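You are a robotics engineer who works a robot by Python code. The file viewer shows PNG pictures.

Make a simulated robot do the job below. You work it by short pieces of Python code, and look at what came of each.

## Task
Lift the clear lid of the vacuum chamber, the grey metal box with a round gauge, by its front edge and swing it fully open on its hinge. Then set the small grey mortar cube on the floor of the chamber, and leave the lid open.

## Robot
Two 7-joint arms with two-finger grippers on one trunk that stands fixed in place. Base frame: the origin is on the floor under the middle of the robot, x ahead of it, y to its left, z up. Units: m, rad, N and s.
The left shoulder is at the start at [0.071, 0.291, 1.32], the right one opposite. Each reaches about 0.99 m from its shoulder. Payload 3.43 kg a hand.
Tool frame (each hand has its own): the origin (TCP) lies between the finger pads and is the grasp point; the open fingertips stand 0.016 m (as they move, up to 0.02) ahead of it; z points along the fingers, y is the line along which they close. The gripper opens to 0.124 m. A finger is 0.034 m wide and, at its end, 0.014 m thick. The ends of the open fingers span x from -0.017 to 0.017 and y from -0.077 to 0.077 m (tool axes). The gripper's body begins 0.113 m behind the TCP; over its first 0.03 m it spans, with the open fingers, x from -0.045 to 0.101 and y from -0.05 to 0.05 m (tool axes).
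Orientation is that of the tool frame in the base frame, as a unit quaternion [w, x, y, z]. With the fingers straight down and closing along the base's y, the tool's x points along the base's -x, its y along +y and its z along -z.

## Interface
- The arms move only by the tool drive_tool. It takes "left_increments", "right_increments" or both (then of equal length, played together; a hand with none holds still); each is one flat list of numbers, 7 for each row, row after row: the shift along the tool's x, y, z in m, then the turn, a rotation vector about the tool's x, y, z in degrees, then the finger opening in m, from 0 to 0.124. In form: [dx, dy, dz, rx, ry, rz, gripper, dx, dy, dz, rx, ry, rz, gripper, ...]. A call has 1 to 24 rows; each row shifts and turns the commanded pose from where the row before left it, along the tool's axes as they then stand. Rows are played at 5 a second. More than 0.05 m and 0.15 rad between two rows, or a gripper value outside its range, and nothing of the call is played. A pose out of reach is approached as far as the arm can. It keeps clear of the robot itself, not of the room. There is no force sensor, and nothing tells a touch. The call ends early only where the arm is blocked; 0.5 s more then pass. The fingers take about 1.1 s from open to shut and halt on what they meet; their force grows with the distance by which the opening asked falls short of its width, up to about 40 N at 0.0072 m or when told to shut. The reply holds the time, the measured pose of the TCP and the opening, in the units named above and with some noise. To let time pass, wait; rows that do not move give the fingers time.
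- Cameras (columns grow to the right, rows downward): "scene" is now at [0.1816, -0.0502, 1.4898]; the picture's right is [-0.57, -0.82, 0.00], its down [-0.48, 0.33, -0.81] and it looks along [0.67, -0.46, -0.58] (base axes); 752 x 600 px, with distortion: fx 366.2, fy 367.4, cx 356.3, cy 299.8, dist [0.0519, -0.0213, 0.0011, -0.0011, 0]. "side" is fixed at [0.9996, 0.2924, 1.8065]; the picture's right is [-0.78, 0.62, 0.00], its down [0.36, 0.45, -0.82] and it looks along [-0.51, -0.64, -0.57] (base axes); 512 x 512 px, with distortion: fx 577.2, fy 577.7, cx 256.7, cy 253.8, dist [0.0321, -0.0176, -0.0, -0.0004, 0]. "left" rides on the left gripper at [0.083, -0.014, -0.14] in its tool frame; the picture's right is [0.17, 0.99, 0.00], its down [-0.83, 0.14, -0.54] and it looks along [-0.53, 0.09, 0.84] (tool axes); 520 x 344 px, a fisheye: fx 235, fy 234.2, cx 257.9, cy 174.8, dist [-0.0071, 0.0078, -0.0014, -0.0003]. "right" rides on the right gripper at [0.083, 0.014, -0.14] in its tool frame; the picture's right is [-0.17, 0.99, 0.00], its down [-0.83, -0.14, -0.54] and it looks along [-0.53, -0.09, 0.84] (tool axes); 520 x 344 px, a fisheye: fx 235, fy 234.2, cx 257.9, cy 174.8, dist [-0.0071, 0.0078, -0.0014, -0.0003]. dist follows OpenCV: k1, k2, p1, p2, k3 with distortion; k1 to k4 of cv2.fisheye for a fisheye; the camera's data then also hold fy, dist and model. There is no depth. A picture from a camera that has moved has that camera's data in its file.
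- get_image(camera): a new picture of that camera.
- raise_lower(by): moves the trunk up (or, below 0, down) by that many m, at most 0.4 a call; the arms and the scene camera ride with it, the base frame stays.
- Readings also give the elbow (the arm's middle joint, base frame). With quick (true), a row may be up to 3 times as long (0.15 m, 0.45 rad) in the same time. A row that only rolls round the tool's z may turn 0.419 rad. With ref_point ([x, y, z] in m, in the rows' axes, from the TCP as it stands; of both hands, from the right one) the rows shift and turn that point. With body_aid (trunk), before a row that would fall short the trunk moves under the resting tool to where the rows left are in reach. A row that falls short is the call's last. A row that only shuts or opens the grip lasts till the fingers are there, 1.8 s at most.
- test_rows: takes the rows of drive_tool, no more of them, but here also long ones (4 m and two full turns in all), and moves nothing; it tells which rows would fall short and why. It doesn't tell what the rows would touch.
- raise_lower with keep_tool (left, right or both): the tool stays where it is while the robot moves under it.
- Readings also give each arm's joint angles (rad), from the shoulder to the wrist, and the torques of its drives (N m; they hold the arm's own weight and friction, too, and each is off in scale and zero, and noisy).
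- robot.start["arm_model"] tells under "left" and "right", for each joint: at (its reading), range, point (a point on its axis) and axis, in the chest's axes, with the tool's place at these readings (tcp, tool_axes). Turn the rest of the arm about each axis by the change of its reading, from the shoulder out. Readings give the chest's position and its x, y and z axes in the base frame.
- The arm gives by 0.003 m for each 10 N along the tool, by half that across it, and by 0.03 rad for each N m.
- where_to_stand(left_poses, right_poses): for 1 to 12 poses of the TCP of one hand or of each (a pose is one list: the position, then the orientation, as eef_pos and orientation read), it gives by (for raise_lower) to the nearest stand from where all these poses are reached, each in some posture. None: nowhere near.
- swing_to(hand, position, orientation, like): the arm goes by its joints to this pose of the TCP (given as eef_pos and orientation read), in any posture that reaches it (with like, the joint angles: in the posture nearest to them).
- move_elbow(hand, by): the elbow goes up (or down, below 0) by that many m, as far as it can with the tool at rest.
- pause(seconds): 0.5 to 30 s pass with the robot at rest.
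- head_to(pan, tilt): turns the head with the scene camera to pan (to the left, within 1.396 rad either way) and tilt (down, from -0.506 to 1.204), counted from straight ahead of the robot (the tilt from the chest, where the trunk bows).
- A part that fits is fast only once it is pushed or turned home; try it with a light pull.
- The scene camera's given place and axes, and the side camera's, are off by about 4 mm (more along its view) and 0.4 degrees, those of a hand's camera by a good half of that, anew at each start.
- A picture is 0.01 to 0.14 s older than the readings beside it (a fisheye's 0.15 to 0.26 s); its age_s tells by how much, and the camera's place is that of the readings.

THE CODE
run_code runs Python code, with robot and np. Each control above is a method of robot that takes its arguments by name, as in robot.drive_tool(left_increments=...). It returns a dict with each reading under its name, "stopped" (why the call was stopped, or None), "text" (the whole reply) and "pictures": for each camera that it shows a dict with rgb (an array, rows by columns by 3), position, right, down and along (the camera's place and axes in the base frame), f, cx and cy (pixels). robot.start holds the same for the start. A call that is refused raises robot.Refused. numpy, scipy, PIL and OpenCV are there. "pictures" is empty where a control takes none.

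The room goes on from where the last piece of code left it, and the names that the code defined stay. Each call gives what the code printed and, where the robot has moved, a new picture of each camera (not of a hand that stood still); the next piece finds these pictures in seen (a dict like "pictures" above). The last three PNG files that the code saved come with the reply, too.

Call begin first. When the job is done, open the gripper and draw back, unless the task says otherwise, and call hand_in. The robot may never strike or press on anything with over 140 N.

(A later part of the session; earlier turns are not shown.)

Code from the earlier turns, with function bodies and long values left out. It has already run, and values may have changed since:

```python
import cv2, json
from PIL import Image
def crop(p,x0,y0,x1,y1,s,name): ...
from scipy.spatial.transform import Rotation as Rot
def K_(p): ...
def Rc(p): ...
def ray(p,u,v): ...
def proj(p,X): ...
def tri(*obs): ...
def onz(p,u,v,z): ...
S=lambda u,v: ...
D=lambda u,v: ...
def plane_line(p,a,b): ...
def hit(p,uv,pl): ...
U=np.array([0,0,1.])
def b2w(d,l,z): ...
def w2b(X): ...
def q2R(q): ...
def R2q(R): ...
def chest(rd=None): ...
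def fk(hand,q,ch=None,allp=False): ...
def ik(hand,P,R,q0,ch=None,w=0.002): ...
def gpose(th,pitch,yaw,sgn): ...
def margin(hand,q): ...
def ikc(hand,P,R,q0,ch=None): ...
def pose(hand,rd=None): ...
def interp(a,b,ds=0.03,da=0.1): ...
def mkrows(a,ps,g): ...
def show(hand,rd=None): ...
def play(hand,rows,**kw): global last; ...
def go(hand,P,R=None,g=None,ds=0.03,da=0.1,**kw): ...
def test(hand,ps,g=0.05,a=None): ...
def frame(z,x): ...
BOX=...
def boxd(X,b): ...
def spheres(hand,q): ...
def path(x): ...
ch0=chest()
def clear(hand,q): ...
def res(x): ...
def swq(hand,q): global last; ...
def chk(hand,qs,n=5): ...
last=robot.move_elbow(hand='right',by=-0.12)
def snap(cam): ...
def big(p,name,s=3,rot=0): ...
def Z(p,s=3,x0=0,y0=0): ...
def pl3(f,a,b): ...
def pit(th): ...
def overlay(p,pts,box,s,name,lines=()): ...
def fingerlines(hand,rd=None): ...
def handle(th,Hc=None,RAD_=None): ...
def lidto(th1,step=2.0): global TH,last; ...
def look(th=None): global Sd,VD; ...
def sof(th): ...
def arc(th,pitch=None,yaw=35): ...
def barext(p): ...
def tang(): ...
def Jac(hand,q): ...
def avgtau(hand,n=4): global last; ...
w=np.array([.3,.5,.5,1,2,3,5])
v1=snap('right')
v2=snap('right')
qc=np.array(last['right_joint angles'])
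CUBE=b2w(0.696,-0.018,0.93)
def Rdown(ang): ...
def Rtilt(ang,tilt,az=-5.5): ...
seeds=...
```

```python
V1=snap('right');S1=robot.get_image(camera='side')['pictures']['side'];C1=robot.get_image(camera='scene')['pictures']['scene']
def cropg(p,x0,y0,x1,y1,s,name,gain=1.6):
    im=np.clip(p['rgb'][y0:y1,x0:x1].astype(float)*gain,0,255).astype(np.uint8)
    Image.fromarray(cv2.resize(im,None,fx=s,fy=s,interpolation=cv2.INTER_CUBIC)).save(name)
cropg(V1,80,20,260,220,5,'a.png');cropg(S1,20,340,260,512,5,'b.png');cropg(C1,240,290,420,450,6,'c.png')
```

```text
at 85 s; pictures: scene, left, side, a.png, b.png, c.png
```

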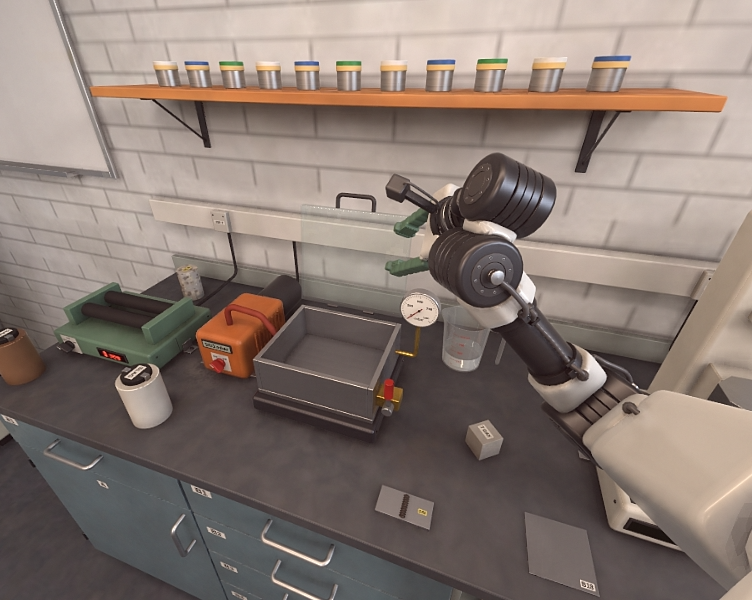

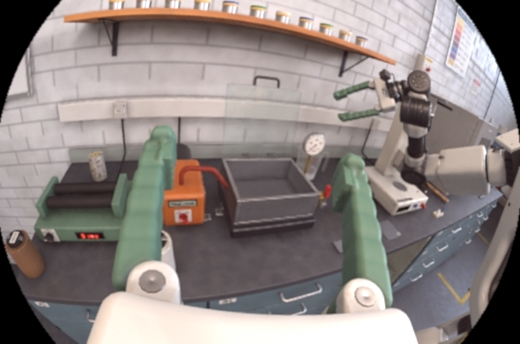

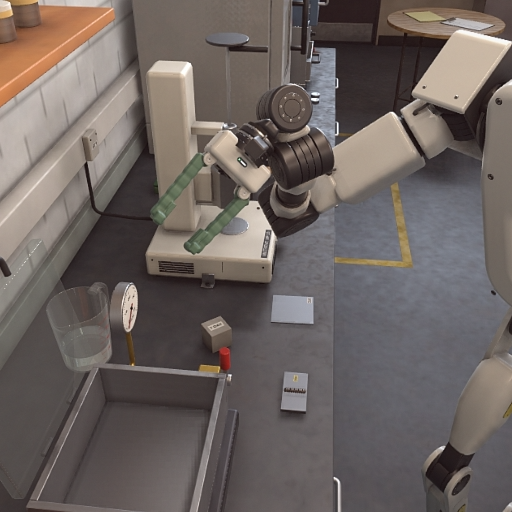

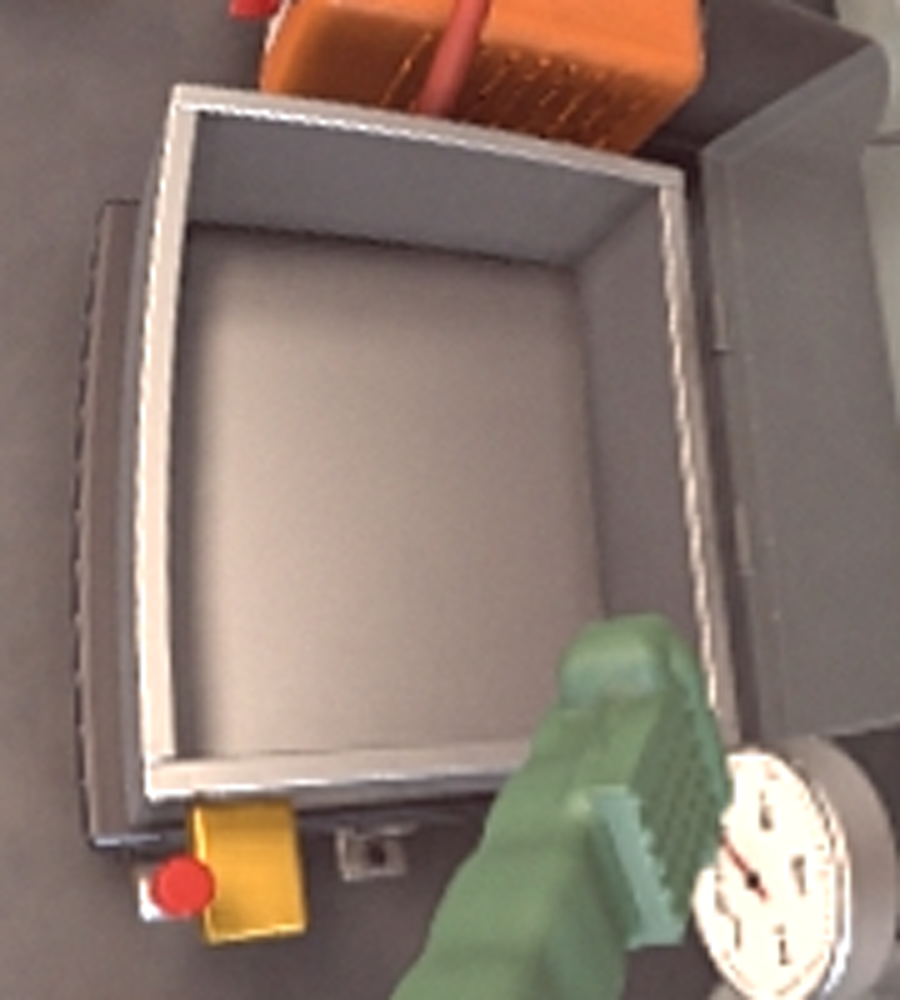

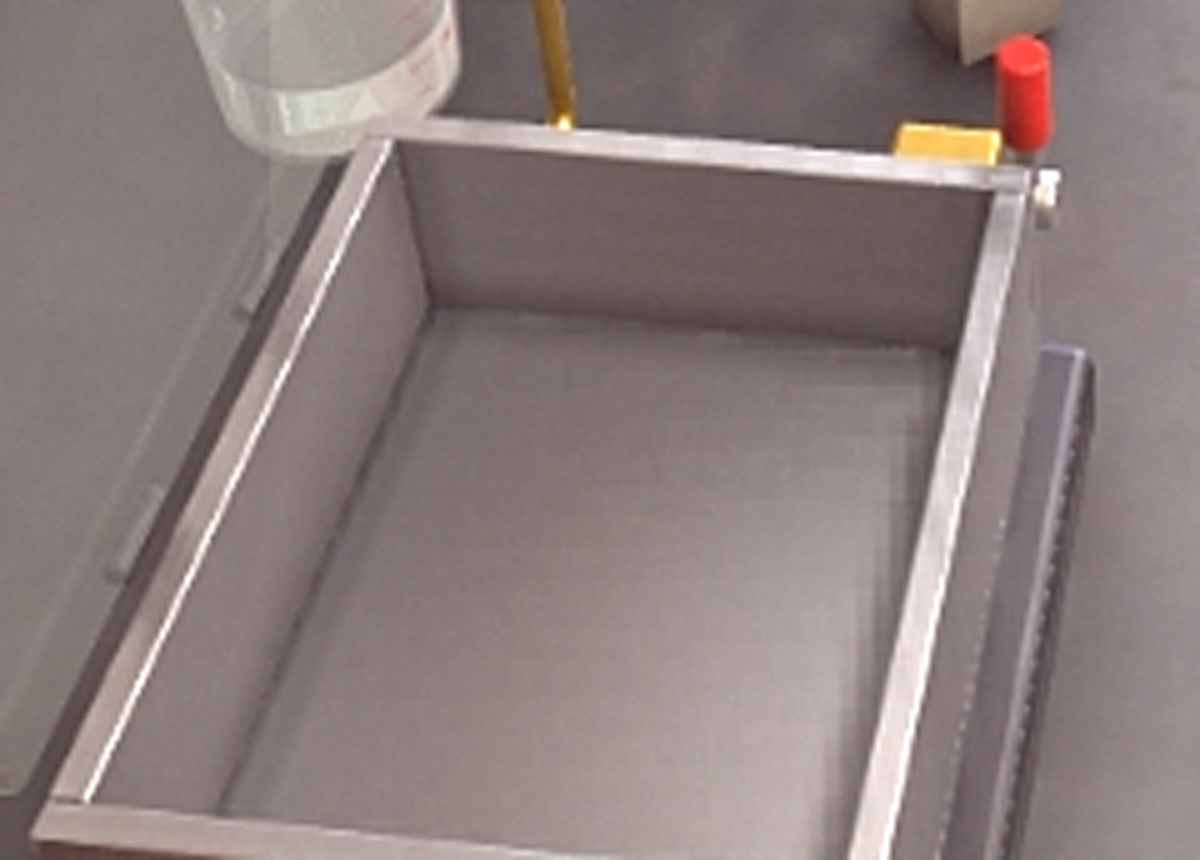

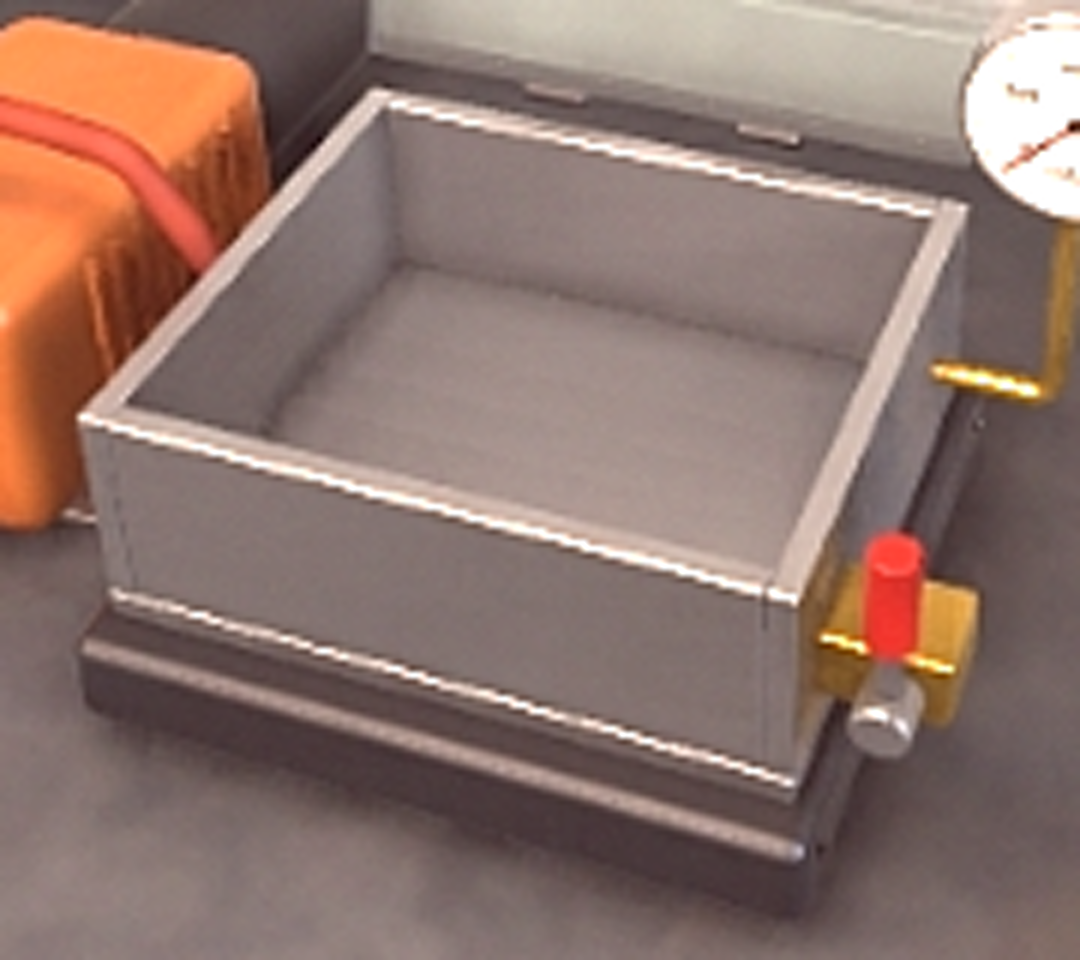

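```python
a_,b_,c_=Z(V1,5,80,20),Z(S1,5,20,340),Z(C1,6,240,290)
for k,v in {'rim in back L':(a_(661,186),b_(88,802),c_(388,108)),'rim in back R':(b_(393,140),c_(932,217)),'rim in front R':(a_(176,757),b_(993,191),c_(775,583)),
 'rim in front L':(a_(197,108),c_(124,405)),'floor back L':(a_(575,266),c_(402,260))}.items():
    X,e=tri(*v);print(k,w2b(X),e)
def ond(f,d_):
    o,d=ray(*f);t=(d_-w2b(o)[0])/w2b(d)[0];return w2b(o+t*d)
def onl(f,l_):
    o,d=ray(*f);t=(l_-w2b(o)[1])/w2b(d)[1];return w2b(o+t*d)
print('floor',onl(b_(433,305),0.225),ond(c_(402,260),0.858),ond(c_(865,360),0.858),onl(a_(575,266),0.475),onl(a_(190,222),0.475))
for ang in (174.5,-5.5):
    W_=[(b2w(0.70,0.10,1.22),Rtilt(ang,50)),(b2w(0.68,0.0,1.06),Rtilt(ang,35)),(CUBE+[0,0,0.005],Rtilt(ang,20)),(CUBE+[0,0,0.06],Rtilt(ang,24)),(b2w(0.70,0.05,1.14),Rtilt(ang,42)),(b2w(0.71,0.3,1.15),Rtilt(ang,30)),(b2w(0.76,0.36,1.12),Rtilt(ang,20)),(b2w(0.76,0.36,0.98),Rtilt(ang,20))]
    print(ang);test('right',W_,0.09)
    q=np.array(last['right_joint angles']);a=pose('right')
    for w_ in W_:
        for pp in interp(a,w_,0.08,0.4): q,e=ikc('right',*pp,q)
        a=w_;print('  ',q.round(2),round(e,4),w2b(fk('right',q,allp=True)[2][3]).round(2),clear('right',q)[0].round(2))
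```

```text
rim in back L [0.8589 0.4765 1.0523] [0.0062, 0.0026, 0.0064]
rim in back R [0.8623 0.2227 1.0523] [0.0025, 0.0025]
rim in front R [0.6422 0.2224 1.0506] [0.0048, 0.0035, 0.0024]
rim in front L [0.6345 0.4643 1.0692] [0.0003, 0.0003]
floor back L [0.8355 0.4582 0.9946] [0.001, 0.001]
floor [0.8588 0.225  0.9655] [0.858  0.4697 0.9753] [0.858  0.2459 0.9757] [0.849  0.475  0.9695] [0.6494 0.475  0.9676]
174.5
every row is in reach
   [ 0.7  -0.01  0.33  2.29  0.19 -1.87 -0.43] 0.0001 [ 0.37 -0.05  1.07] [0.11 0.2  0.21 0.25 0.16 0.17 0.03 0.29]
   [ 0.44 -0.02  0.48  2.23  0.47 -1.84 -0.82] 0.0001 [ 0.3  -0.11  1.04] [0.11 0.15 0.2  0.19 0.16 0.16 0.05 0.29]
   [ 0.43 -0.01  0.53  1.9   0.29 -1.74 -0.72] 0.0001 [ 0.31 -0.12  1.04] [ 0.11  0.11  0.15  0.15  0.06  0.06 -0.07  0.29]
   [ 0.47 -0.02  0.57  2.02  0.24 -1.82 -0.7 ] 0.0001 [ 0.31 -0.11  1.04] [ 0.11  0.13  0.17  0.18  0.11  0.11 -0.02  0.29]
   [ 0.59 -0.01  0.43  2.25  0.31 -1.87 -0.63] 0.0001 [ 0.34 -0.08  1.05] [0.1  0.18 0.21 0.22 0.14 0.17 0.04 0.29]
   [ 0.98  0.04 -0.07  1.61  0.01 -1.81  0.13] 0.0001 [0.43 0.01 1.14] [0.14 0.11 0.14 0.17 0.1  0.1  0.01 0.31]
   [ 1.25  0.   -0.05  1.02  0.01 -1.67  0.12] 0.0 [0.47 0.06 1.23] [ 0.12  0.12  0.13  0.1   0.08  0.08 -0.02  0.32]
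   [ 1.14  0.   -0.06  0.83  0.01 -1.37  0.13] 0.0 [0.45 0.05 1.19] [ 0.12  0.06  0.05  0.06 -0.03 -0.05 -0.16  0.32]
-5.5
every row is in reach
   [ 0.66  0.15  0.17  2.29  0.48 -1.87  2.65] 0.0002 [ 0.4  -0.1   1.07] [0.1  0.21 0.22 0.25 0.16 0.16 0.03 0.29]
   [ 0.44 -0.02  0.48  2.23  0.47 -1.84  2.32] 0.0001 [ 0.3  -0.11  1.04] [0.11 0.15 0.2  0.19 0.16 0.12 0.05 0.29]
   [ 0.43 -0.01  0.53  1.9   0.29 -1.74  2.42] 0.0001 [ 0.31 -0.12  1.04] [ 0.11  0.11  0.15  0.15  0.06  0.08 -0.07  0.29]
   [ 0.47 -0.02  0.57  2.02  0.24 -1.82  2.44] 0.0001 [ 0.31 -0.11  1.04] [ 0.11  0.13  0.17  0.18  0.11  0.1  -0.02  0.29]
   [ 0.59 -0.01  0.43  2.25  0.31 -1.87  2.52] 0.0001 [ 0.34 -0.08  1.05] [0.1  0.18 0.21 0.22 0.14 0.12 0.04 0.29]
   [ 1.08  0.18 -0.44  1.53  0.96 -1.87  2.67] 0.0001 [ 0.48 -0.01  1.17] [0.13 0.12 0.15 0.17 0.1  0.1  0.01 0.31]
   [ 1.32 -0.04 -0.16  0.89  0.78 -1.63  2.6 ] 0.0 [0.46 0.08 1.25] [ 0.14  0.14  0.14  0.1   0.08  0.04 -0.02  0.32]
   [ 1.21 -0.12  0.08  0.72  0.63 -1.26  2.63] 0.0 [0.43 0.08 1.21] [ 0.13  0.08  0.06  0.06 -0.03 -0.01 -0.16  0.32]
at 85 s; pictures: scene, side
```

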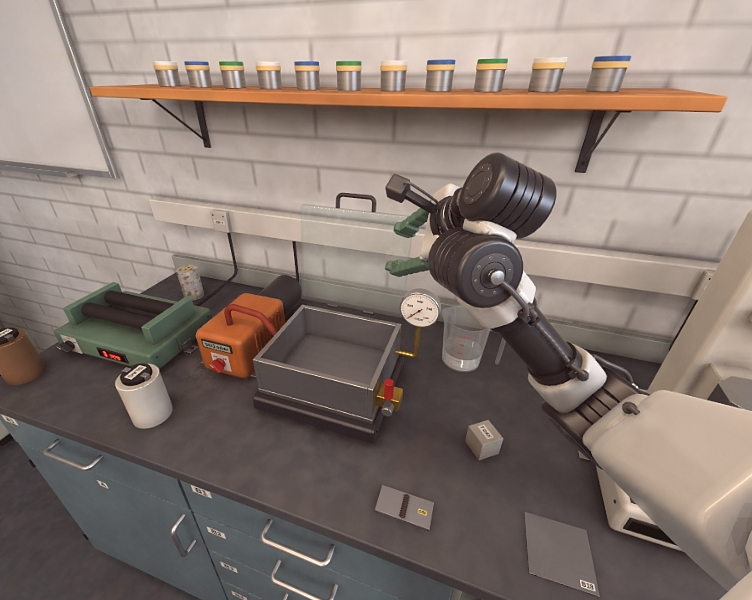

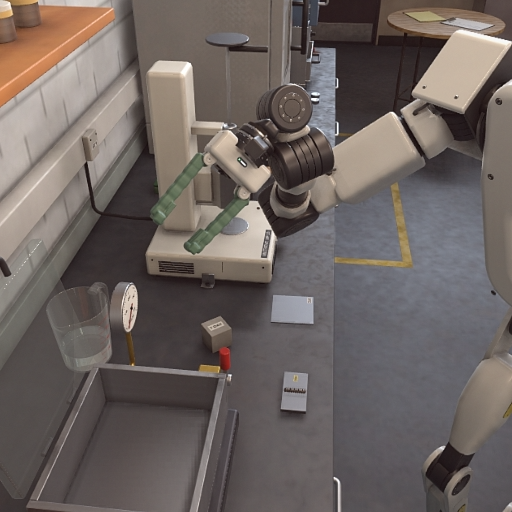

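```python
ang=174.5
ok=go('right',b2w(0.68,0.08,1.24),Rtilt(ang,55),g=0.05,ds=0.02,da=0.08)
if ok: ok=go('right',b2w(0.67,-0.02,1.10),Rtilt(ang,42),g=0.1,ds=0.025)
V2_=snap('right')
if ok: ok=go('right',CUBE+[-0.01,0,0.075],Rtilt(ang,26),g=0.1,ds=0.02)
V3=snap('right');big(V2_,'a.png');big(V3,'b.png')
```

```text
right t 91.3 pos [ 0.5379 -0.4251  1.2375] b [0.6809 0.0798 1.2375] z [ 0.633  0.525 -0.569] y [-0.636  0.771  0.003] gap 0.0498 stopped None
   q [0.611, 0.567, -0.185, 2.409, 1.133, -1.866, -0.569] tau [15.63, 7.74, 4.28, 3.4, -0.24, 0.72, 0.03] elbow b [ 0.476 -0.224  1.116] chest [0.0151, 0.0012, 1.4139]
right t 93.2 pos [ 0.4601 -0.4852  1.0999] b [ 0.6684 -0.0177  1.0999] z [ 0.514  0.433 -0.741] y [-0.639  0.769  0.006] gap 0.0996 stopped None
   q [0.318, 0.333, 0.185, 2.342, 1.208, -1.909, -1.056] tau [10.19, 7.77, 2.34, 4.77, -0.35, 0.4, -0.09] elbow b [ 0.361 -0.236  1.056] chest [0.0148, 0.0015, 1.4142]
right t 95.1 pos [ 0.4658 -0.5084  1.0033] b [ 0.6889 -0.0301  1.0033] z [ 0.34   0.269 -0.901] y [-0.634  0.773 -0.008] gap 0.0996 stopped None
   q [0.354, 0.335, 0.161, 2.042, 1.127, -1.927, -1.059] tau [12.25, 7.78, 2.52, 5.77, -0.27, 0.2, -0.06] elbow b [ 0.37  -0.227  1.054] chest [0.0149, 0.0015, 1.4142]
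at 96 s; pictures: scene, right, side, a.png, b.png
```

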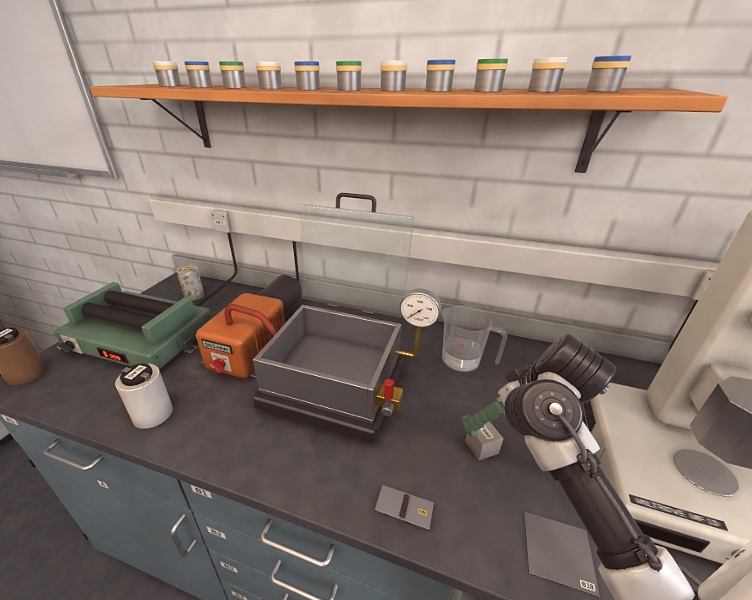

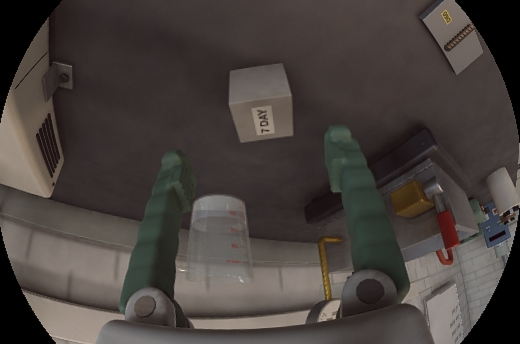

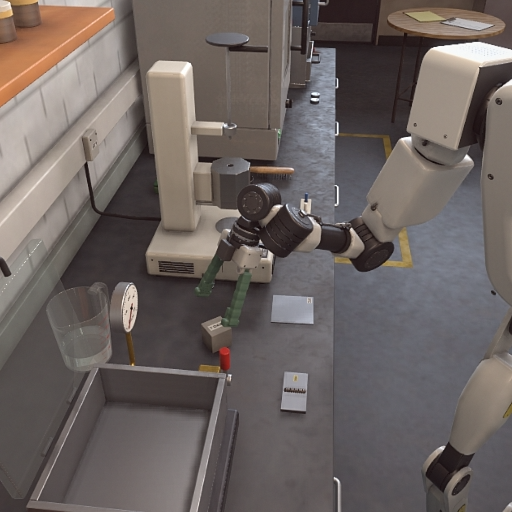

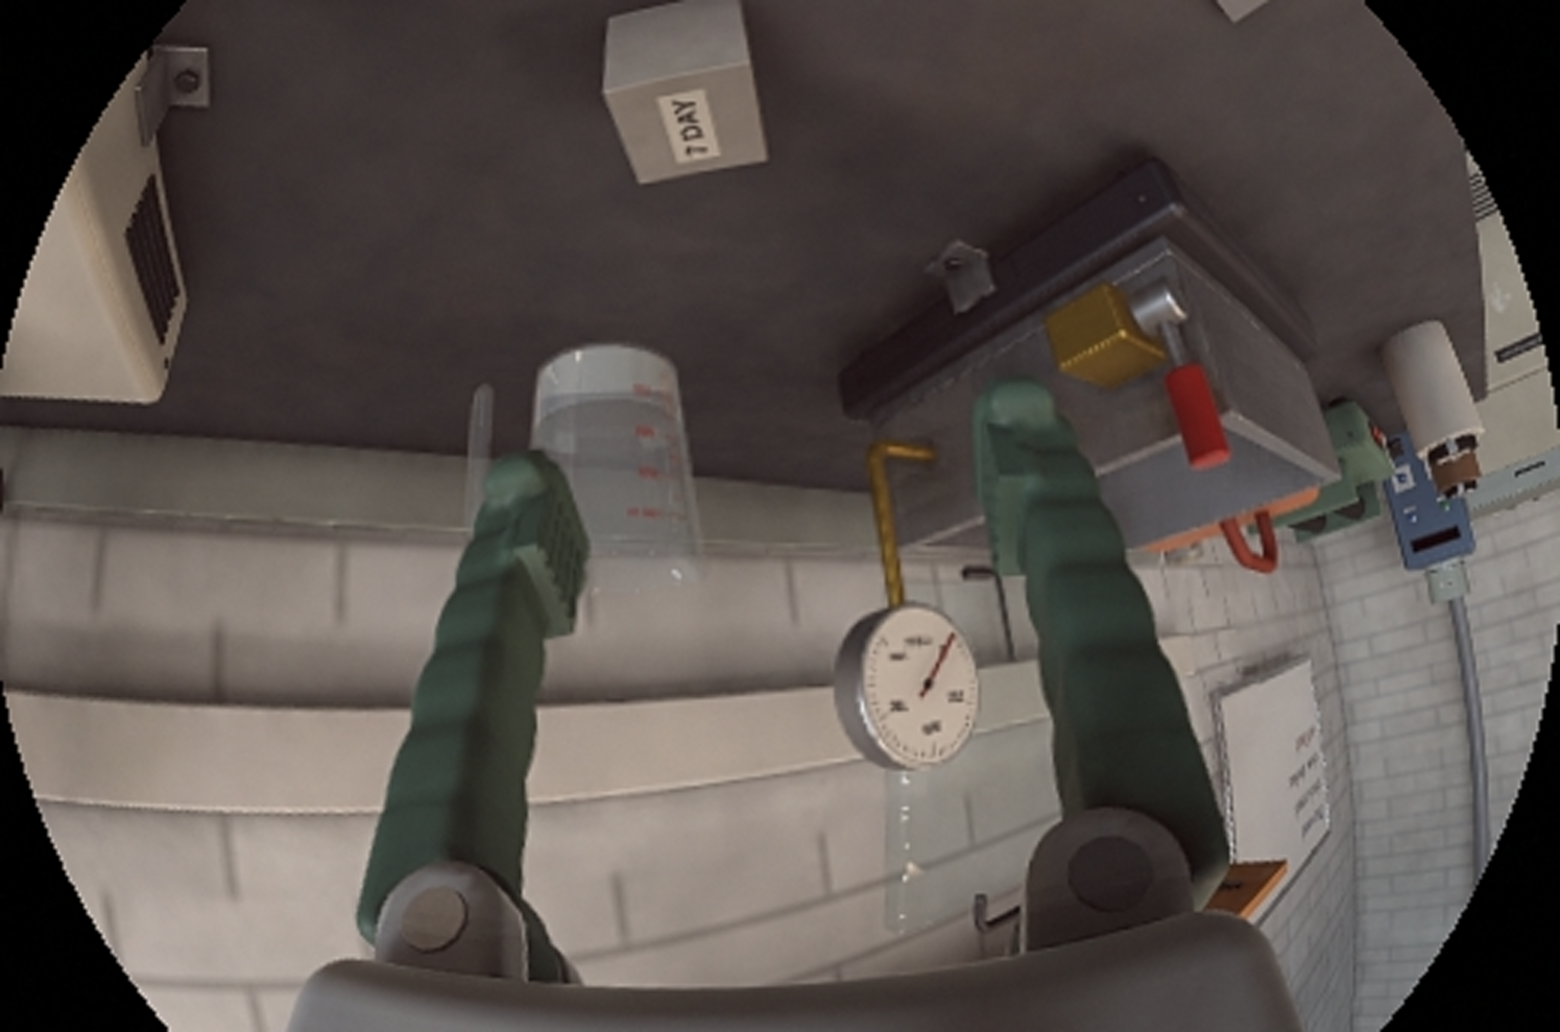

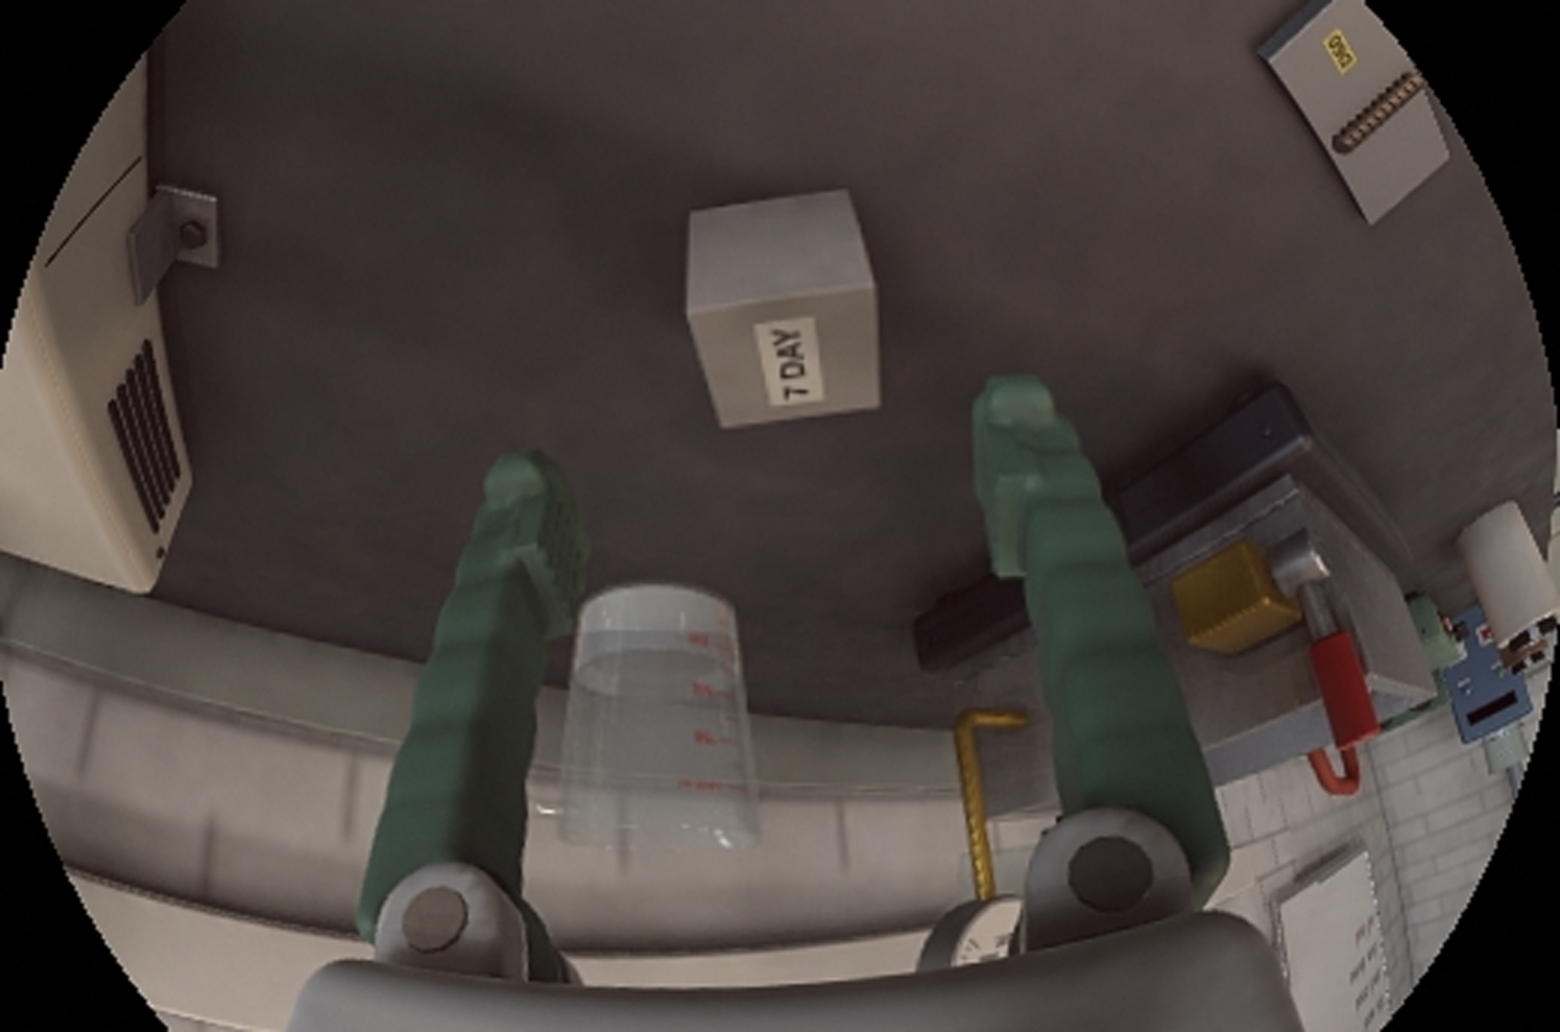

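```python
a_,b_=Z(V2_),Z(V3)
cs=[]
for k,v in {'near R':(a_(603,92),b_(686,314)),'near L':(a_(750,63),b_(876,285)),'far L':(a_(767,160),b_(880,406)),'far R':(a_(640,184),b_(722,428))}.items():
    X,e=tri(*v);cs.append(X);print(k,X,w2b(X),e)
print('bottom',tri(a_(609,18),b_(691,212)))
cs=np.array(cs);print(cs.mean(0),CUBE,[np.linalg.norm(cs[i]-cs[i-1]) for i in range(4)])
dv=(cs[2]-cs[1])+(cs[3]-cs[0]);dw=(cs[1]-cs[0])+(cs[2]-cs[3]);print(np.degrees(np.arctan2(dv[1],dv[0])),np.degrees(np.arctan2(dw[1],dw[0]))-90)
```

```text
near R [ 0.4536 -0.526   0.945 ] [ 0.6927 -0.0512  0.945 ] [0.0008, 0.0008]
near L [ 0.4586 -0.4745  0.9457] [ 0.6598 -0.0113  0.9457] [0.0001, 0.0001]
far L [ 0.5066 -0.4801  0.9476] [0.6977 0.0187 0.9476] [0.0004, 0.0004]
far R [ 0.5018 -0.5308  0.9471] [ 0.7302 -0.0205  0.9471] [0.0007, 0.0007]
bottom (array([ 0.4658, -0.531 ,  0.8722]), [0.0, 0.0])
[ 0.4801 -0.5029  0.9464] [ 0.4794 -0.5049  0.93  ] [np.float64(0.0485597258407464), np.float64(0.051760112973793265), np.float64(0.04833648830604149), np.float64(0.050961040483179953)]
-6.169163682966976 -5.444647305775689
at 96 s; pictures: none, as the robot has not moved
```

```python
PC=np.array([0.4775,-0.5035,0.934]);RC=Rtilt(174.3,20,az=-5.7)
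go('right',PC+[0,0,0.03],Rtilt(174.3,22,az=-5.7),g=0.085,ds=0.012)
go('right',PC,RC,g=0.085,ds=0.008)
last=robot.pause(seconds=0.5);show('right')
v1=robot.get_image(camera='right')['pictures']['right']
for g in (0.06,0.052,0.04):
    play('right',[[0,0,0,0,0,0,g]]*2);print(last['right_finger_gap'],last['right_eef_pos'])
v2=snap('right');show('right');PICK=pose('right')
Image.fromarray(cv2.resize(np.hstack([v['rgb'][60:270,150:370] for v in (v1,v2)]),None,fx=3.5,fy=3.5,interpolation=cv2.INTER_CUBIC)).save('a.png')
cropg(robot.get_image(camera='side')['pictures']['side'],170,270,270,370,8,'b.png',1.3)
```

```text
right t 96.7 pos [ 0.4783 -0.5031  0.9646] b [ 0.694  -0.0175  0.9646] z [ 0.29   0.235 -0.928] y [-0.63   0.777 -0.   ] gap 0.0847 stopped None
   q [0.389, 0.29, 0.14, 1.916, 1.143, -1.874, -1.1] tau [13.65, 7.97, 2.04, 5.67, -0.11, 0.14, -0.08] elbow b [ 0.37  -0.205  1.053] chest [0.0149, 0.0013, 1.4144]
right t 98.0 pos [ 0.4762 -0.5025  0.9343] b [ 0.692  -0.0186  0.9343] z [ 0.263  0.214 -0.941] y [-0.632  0.775 -0.001] gap 0.0847 stopped None
   q [0.4, 0.23, 0.175, 1.841, 1.14, -1.817, -1.162] tau [14.15, 7.2, 1.54, 5.85, -0.16, 0.14, 0.03] elbow b [ 0.357 -0.188  1.044] chest [0.0147, 0.0012, 1.4143]
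right t 98.5 pos [ 0.476  -0.5026  0.9343] b [ 0.692  -0.0188  0.9343] z [ 0.263  0.214 -0.941] y [-0.632  0.775 -0.001] gap 0.0847 stopped None
   q [0.4, 0.23, 0.175, 1.843, 1.14, -1.817, -1.162] tau [14.47, 7.06, 1.56, 5.93, -0.13, 0.15, -0.03] elbow b [ 0.357 -0.188  1.044] chest [0.0147, 0.0013, 1.4143]
0.0595 [0.476, -0.5027, 0.9343]
0.0517 [0.476, -0.5026, 0.9343]
0.05 [0.476, -0.5026, 0.9343]
right t 101.2 pos [ 0.476  -0.5026  0.9343] b [ 0.692  -0.0188  0.9343] z [ 0.263  0.214 -0.941] y [-0.632  0.775 -0.001] gap 0.05 stopped None
   q [0.4, 0.23, 0.176, 1.841, 1.14, -1.817, -1.162] tau [14.96, 6.53, 1.77, 6.11, -0.16, 0.19, -0.09] elbow b [ 0.357 -0.188  1.044] chest [0.0147, 0.0013, 1.4143]
at 102 s; pictures: scene, right, left, side, a.png, b.png
```

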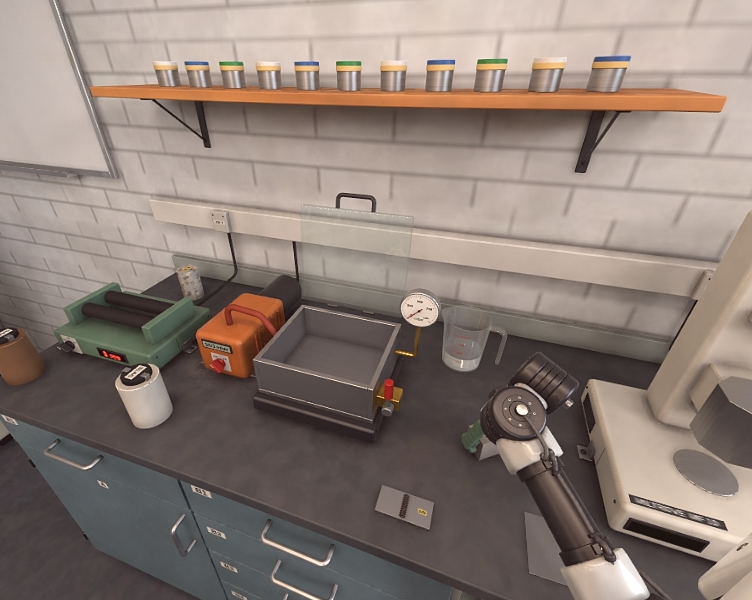

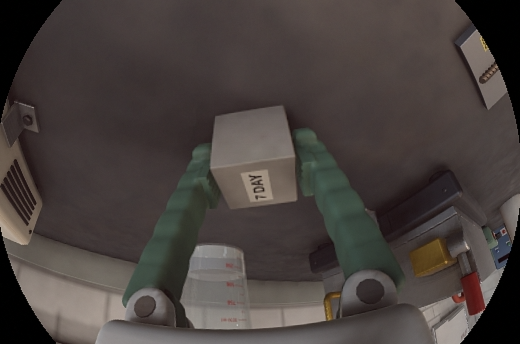

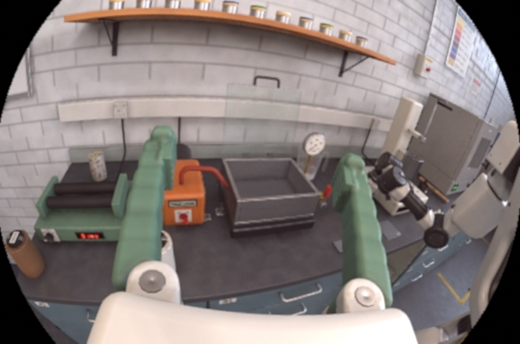

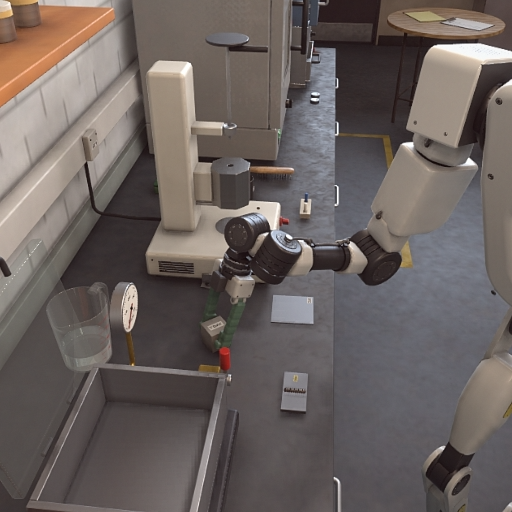

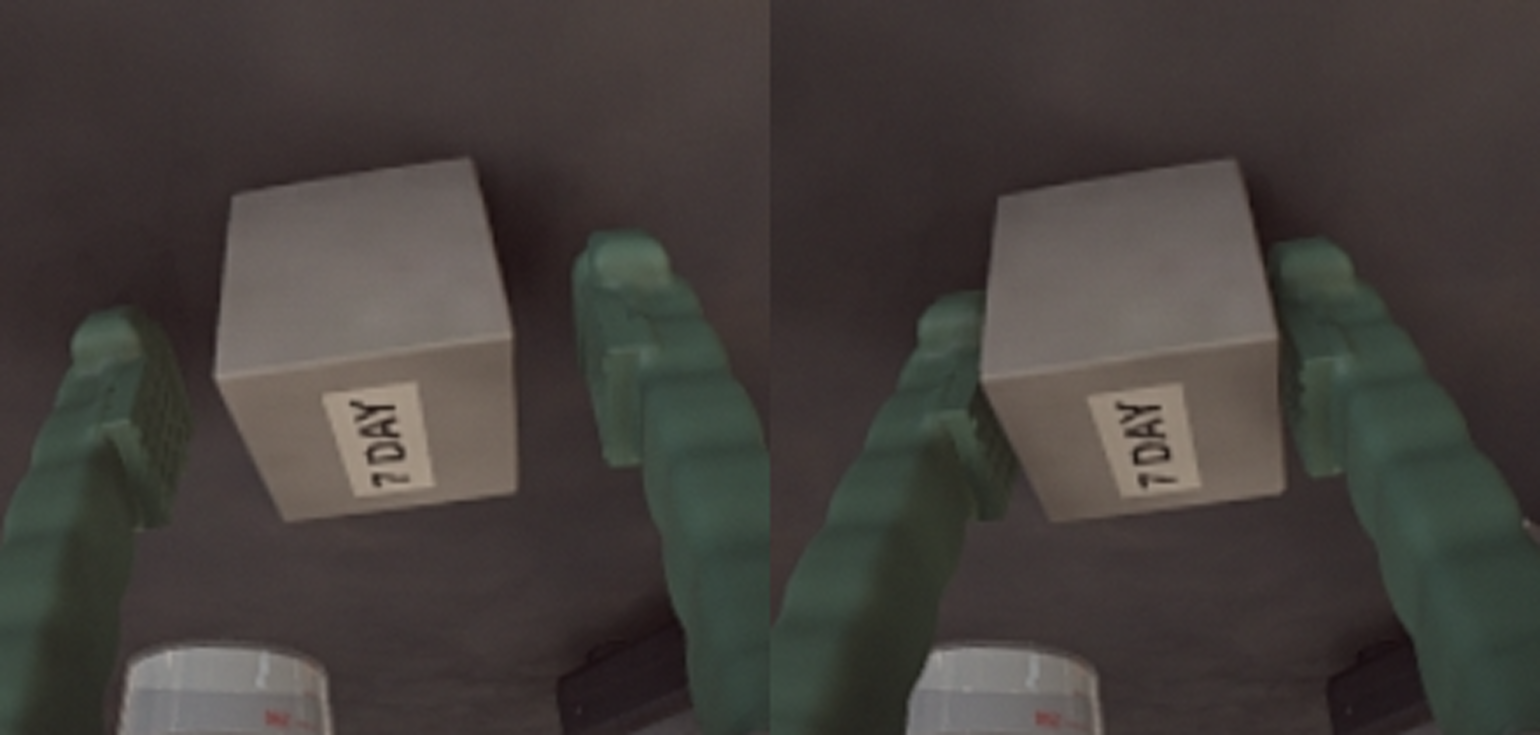

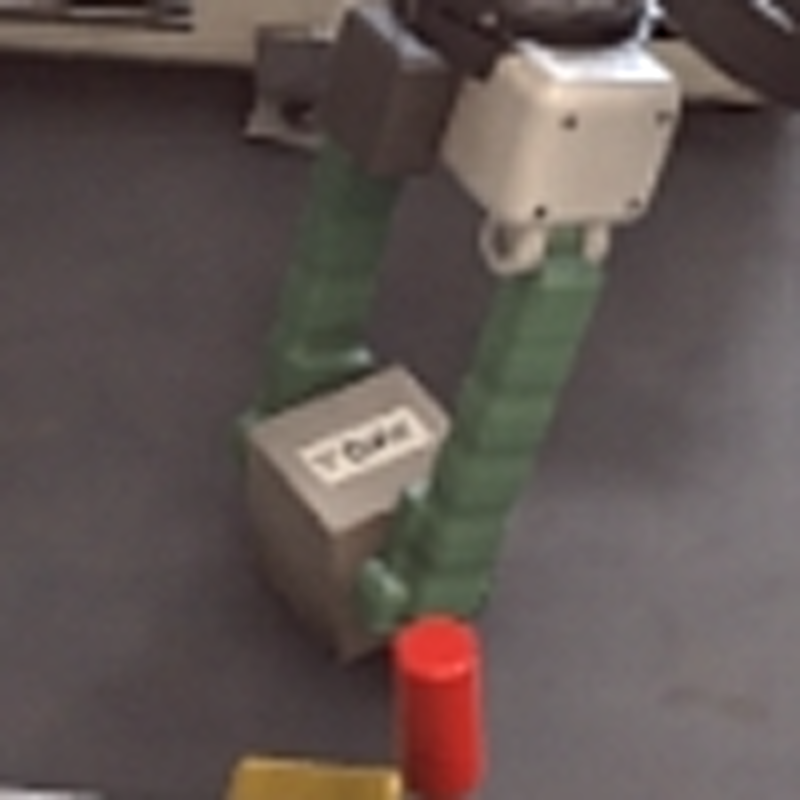

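```python
GC=0.04;RT=lambda t:Rtilt(174.3,t,az=-5.7)
W_=[(PC+[0,0,0.03],RT(20)),(PC+[0,0,0.08],RT(27)),(b2w(0.69,0.02,1.15),RT(46)),(b2w(0.70,0.18,1.16),RT(38)),(b2w(0.72,0.33,1.15),RT(25)),(b2w(0.748,0.35,1.12),RT(20))]
t=test('right',W_+[(b2w(0.748,0.35,0.99),RT(20))],GC)
if 'every row' in t['text']:
    for i,w_ in enumerate(W_):
        ok=go('right',*w_,g=GC,ds=0.01 if i==0 else 0.02,da=0.06)
        if not ok or abs(last['right_finger_gap']-0.05)>0.004: break
v3=snap('right')
Image.fromarray(cv2.resize(np.hstack([v['rgb'][60:270,150:370] for v in (v2,v3)]),None,fx=3.5,fy=3.5,interpolation=cv2.INTER_CUBIC)).save('a.png')
```

```text
every row is in reach
right t 102.8 pos [ 0.4786 -0.5052  0.9654] b [ 0.6957 -0.0188  0.9654] z [ 0.26   0.224 -0.939] y [-0.64   0.768  0.006] gap 0.05 stopped None
   q [0.405, 0.309, 0.134, 1.892, 1.105, -1.908, -1.066] tau [16.63, 7.82, 2.98, 6.16, -0.07, 0.28, -0.06] elbow b [ 0.378 -0.204  1.053] chest [0.015, 0.001, 1.4143]
right t 103.8 pos [ 0.4782 -0.503   1.014 ] b [ 0.6938 -0.0175  1.014 ] z [ 0.356  0.284 -0.89 ] y [-0.629  0.778 -0.003] gap 0.05 stopped None
   q [0.377, 0.353, 0.124, 2.051, 1.141, -1.927, -1.025] tau [15.2, 8.28, 3.26, 6.07, -0.13, 0.46, -0.14] elbow b [ 0.38  -0.225  1.057] chest [0.0151, 0.001, 1.414]
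right t 106.0 pos [ 0.5014 -0.4716  1.1506] b [0.688  0.0211 1.1506] z [ 0.561  0.457 -0.69 ] y [-0.631  0.776  0.   ] gap 0.05 stopped None
   q [0.44, 0.398, 0.086, 2.34, 1.124, -1.904, -0.869] tau [15.35, 8.35, 3.26, 4.83, -0.26, 0.75, -0.03] elbow b [ 0.406 -0.22   1.068] chest [0.0155, 0.001, 1.4136]
right t 108.0 pos [ 0.6225 -0.3704  1.1574] b [0.7021 0.1783 1.1574] z [ 0.472  0.385 -0.793] y [-0.634  0.773 -0.003] gap 0.05 stopped None
   q [0.801, 0.375, -0.304, 1.986, 0.904, -1.911, -0.447] tau [23.78, 4.34, 4.43, 5.36, -0.14, 0.84, -0.03] elbow b [ 0.475 -0.123  1.12 ] chest [0.0151, 0.0012, 1.4144]
right t 110.1 pos [ 0.7389 -0.2741  1.1508] b [0.7163 0.3287 1.1508] z [ 0.327  0.279 -0.903] y [-0.64   0.768  0.006] gap 0.05 stopped None
   q [1.147, 0.084, -0.354, 1.353, 0.775, -1.843, -0.386] tau [32.76, 0.14, 2.73, 6.23, -0.04, 0.5, -0.12] elbow b [0.47  0.029 1.194] chest [0.0147, -0.0005, 1.4151]
right t 111.2 pos [ 0.7804 -0.2821  1.1193] b [0.7513 0.3524 1.1193] z [ 0.267  0.21  -0.941] y [-0.631  0.776 -0.006] gap 0.05 stopped None
   q [1.262, -0.014, -0.206, 1.0, 0.688, -1.691, -0.417] tau [36.89, -0.66, 1.0, 7.14, -0.14, 0.45, -0.01] elbow b [0.463 0.071 1.234] chest [0.0151, -0.0003, 1.415]
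at 112 s; pictures: scene, right, left, side, a.png
```

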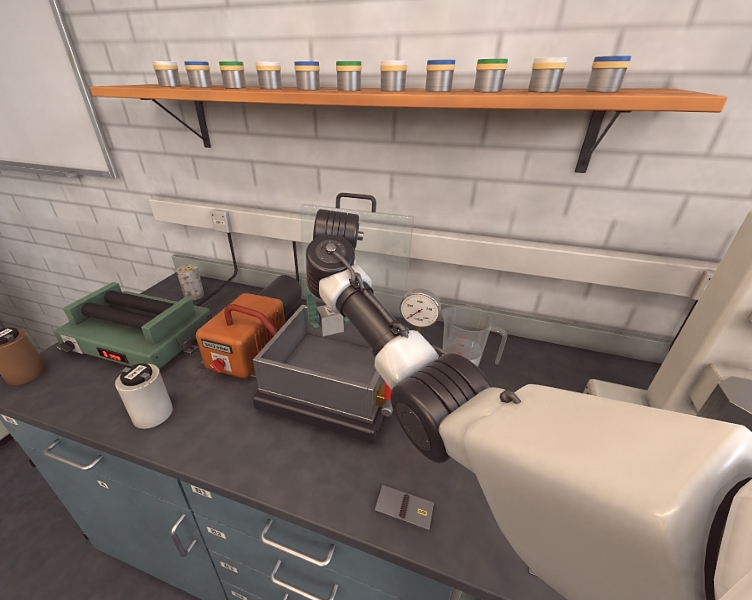

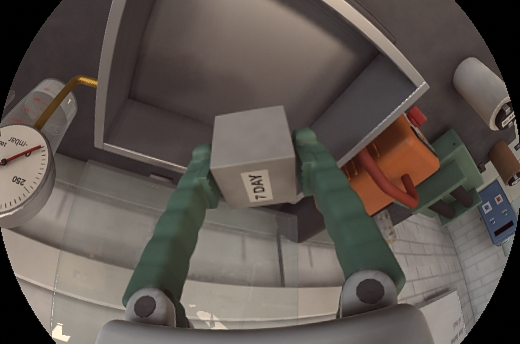

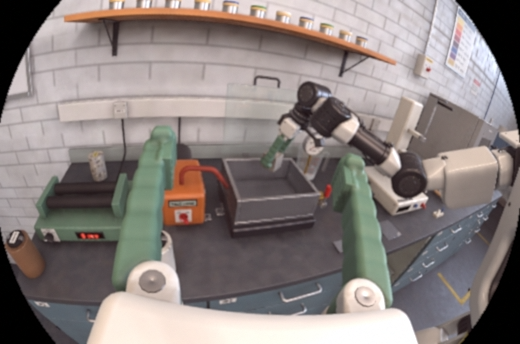

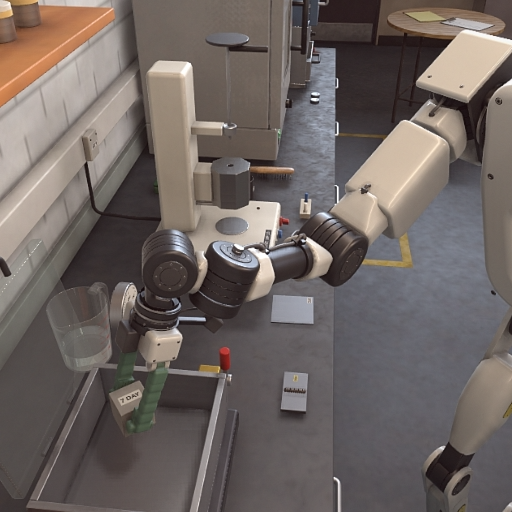

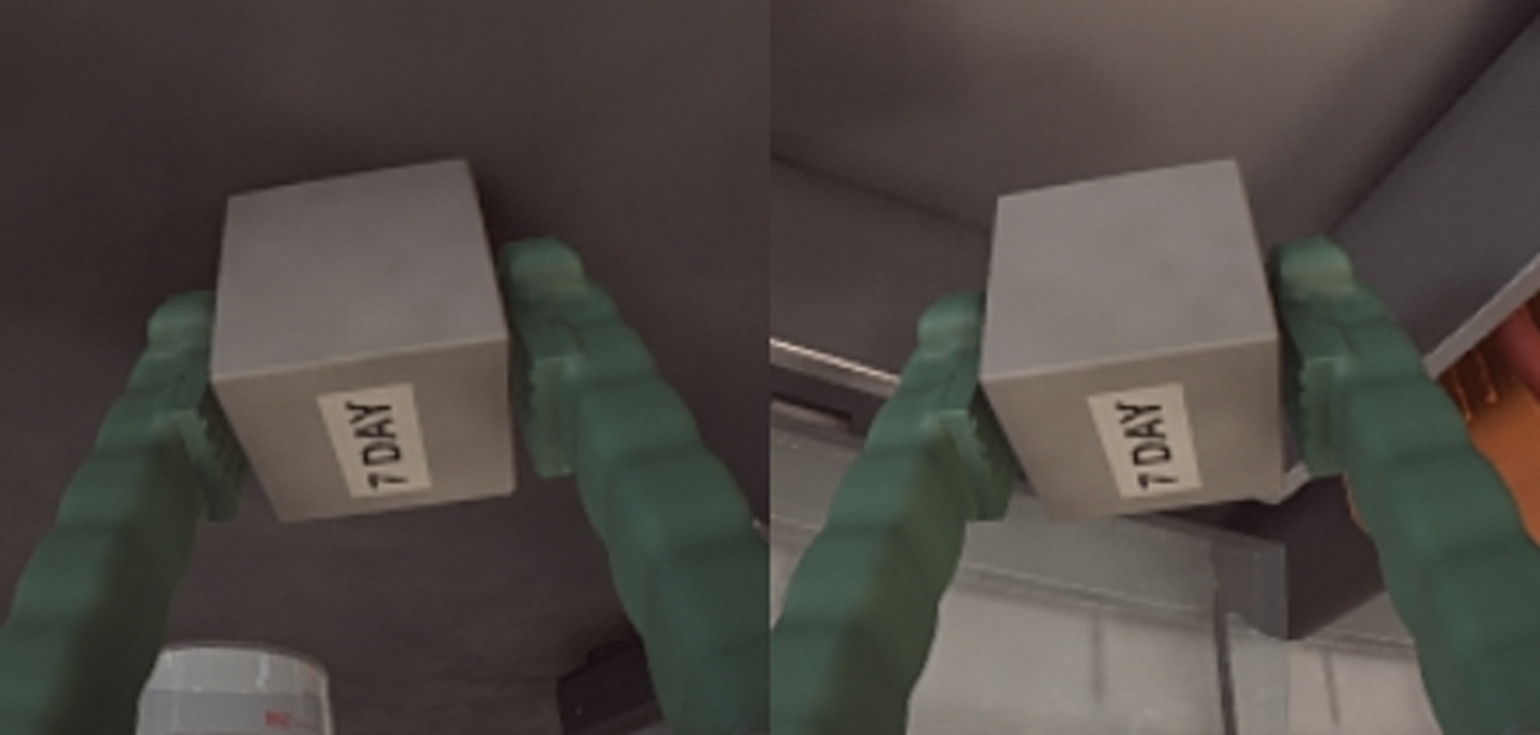

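```python
RP=PICK[1]
go('right',b2w(0.755,0.352,1.05),RP,g=GC,ds=0.015)
go('right',b2w(0.755,0.352,1.018),RP,g=GC,ds=0.008)
tb=avgtau('right',3);z0=last['right_eef_pos'][2];print(z0,tb)
def fz():
    J=Jac('right',np.array(last['right_joint angles']));dt=np.array(last['right_joint torques'])-tb
    return np.linalg.lstsq(J[:3].T*w[:,None],dt*w,rcond=None)[0]
cmd=z0
for i in range(12):
    dz=pose('right')[1].T@np.array([0,0,-0.00125])
    play('right',[[*map(float,dz),0,0,0,GC]]*2);cmd-=0.0025
    last=robot.pause(seconds=0.5)
    z=last['right_eef_pos'][2];F=fz();print(round(cmd,4),z,'lag',round(z-cmd,4),'F',F.round(1),last['right_finger_gap'])
    if z-cmd>0.0022 or F[2]<-6: break
v4=robot.get_image(camera='right')['pictures']['right'];big(v4,'a.png')
cropg(robot.get_image(camera='side')['pictures']['side'],20,330,260,512,5,'b.png',1.4)
```

```text
right t 113.2 pos [ 0.7808 -0.2837  1.0521] b [0.7527 0.3515 1.0521] z [ 0.264  0.216 -0.94 ] y [-0.629  0.777  0.002] gap 0.05 stopped None
   q [1.194, -0.065, -0.099, 0.932, 0.689, -1.524, -0.471] tau [35.59, -0.83, -0.98, 7.1, -0.15, 0.38, 0.04] elbow b [0.443 0.072 1.209] chest [0.0151, -0.0002, 1.4149]
right t 114.4 pos [ 0.7845 -0.2849  1.0191] b [0.7562 0.3533 1.0191] z [ 0.262  0.215 -0.941] y [-0.629  0.777  0.002] gap 0.05 stopped None
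   q [1.178, -0.084, -0.033, 0.873, 0.642, -1.429, -0.461] tau [34.8, -0.86, -0.86, 7.58, -0.18, 0.49, -0.06] elbow b [0.436 0.072 1.204] chest [0.0152, -0.0001, 1.4149]
1.0192 [35.59   -0.6333 -0.9733  7.5167 -0.1333  0.41   -0.02  ]
1.0167 1.0165 lag -0.0002 F [ 0.8  0.4 -0.9] 0.05
1.0142 1.0118 lag -0.0024 F [0.4 0.6 0.2] 0.05
1.0117 1.0119 lag 0.0002 F [0.3 0.5 0.1] 0.05
1.0092 1.009 lag -0.0002 F [ 0.8  0.6 -0.7] 0.05
1.0067 1.0047 lag -0.002 F [ 0.6  0.4 -0.3] 0.05
1.0042 1.0024 lag -0.0018 F [0.4 0.8 0.8] 0.05
1.0017 1.0014 lag -0.0003 F [ 0.2  0.5 -0.1] 0.05
0.9992 0.9977 lag -0.0015 F [ 0.5  0.3 -0.6] 0.05
0.9967 0.9981 lag 0.0014 F [ 0.2  1.3 -4. ] 0.05
0.9942 0.9981 lag 0.0039 F [ 0.6  1.  -7.6] 0.05
at 128 s; pictures: scene, right, left, side, a.png, b.png
```

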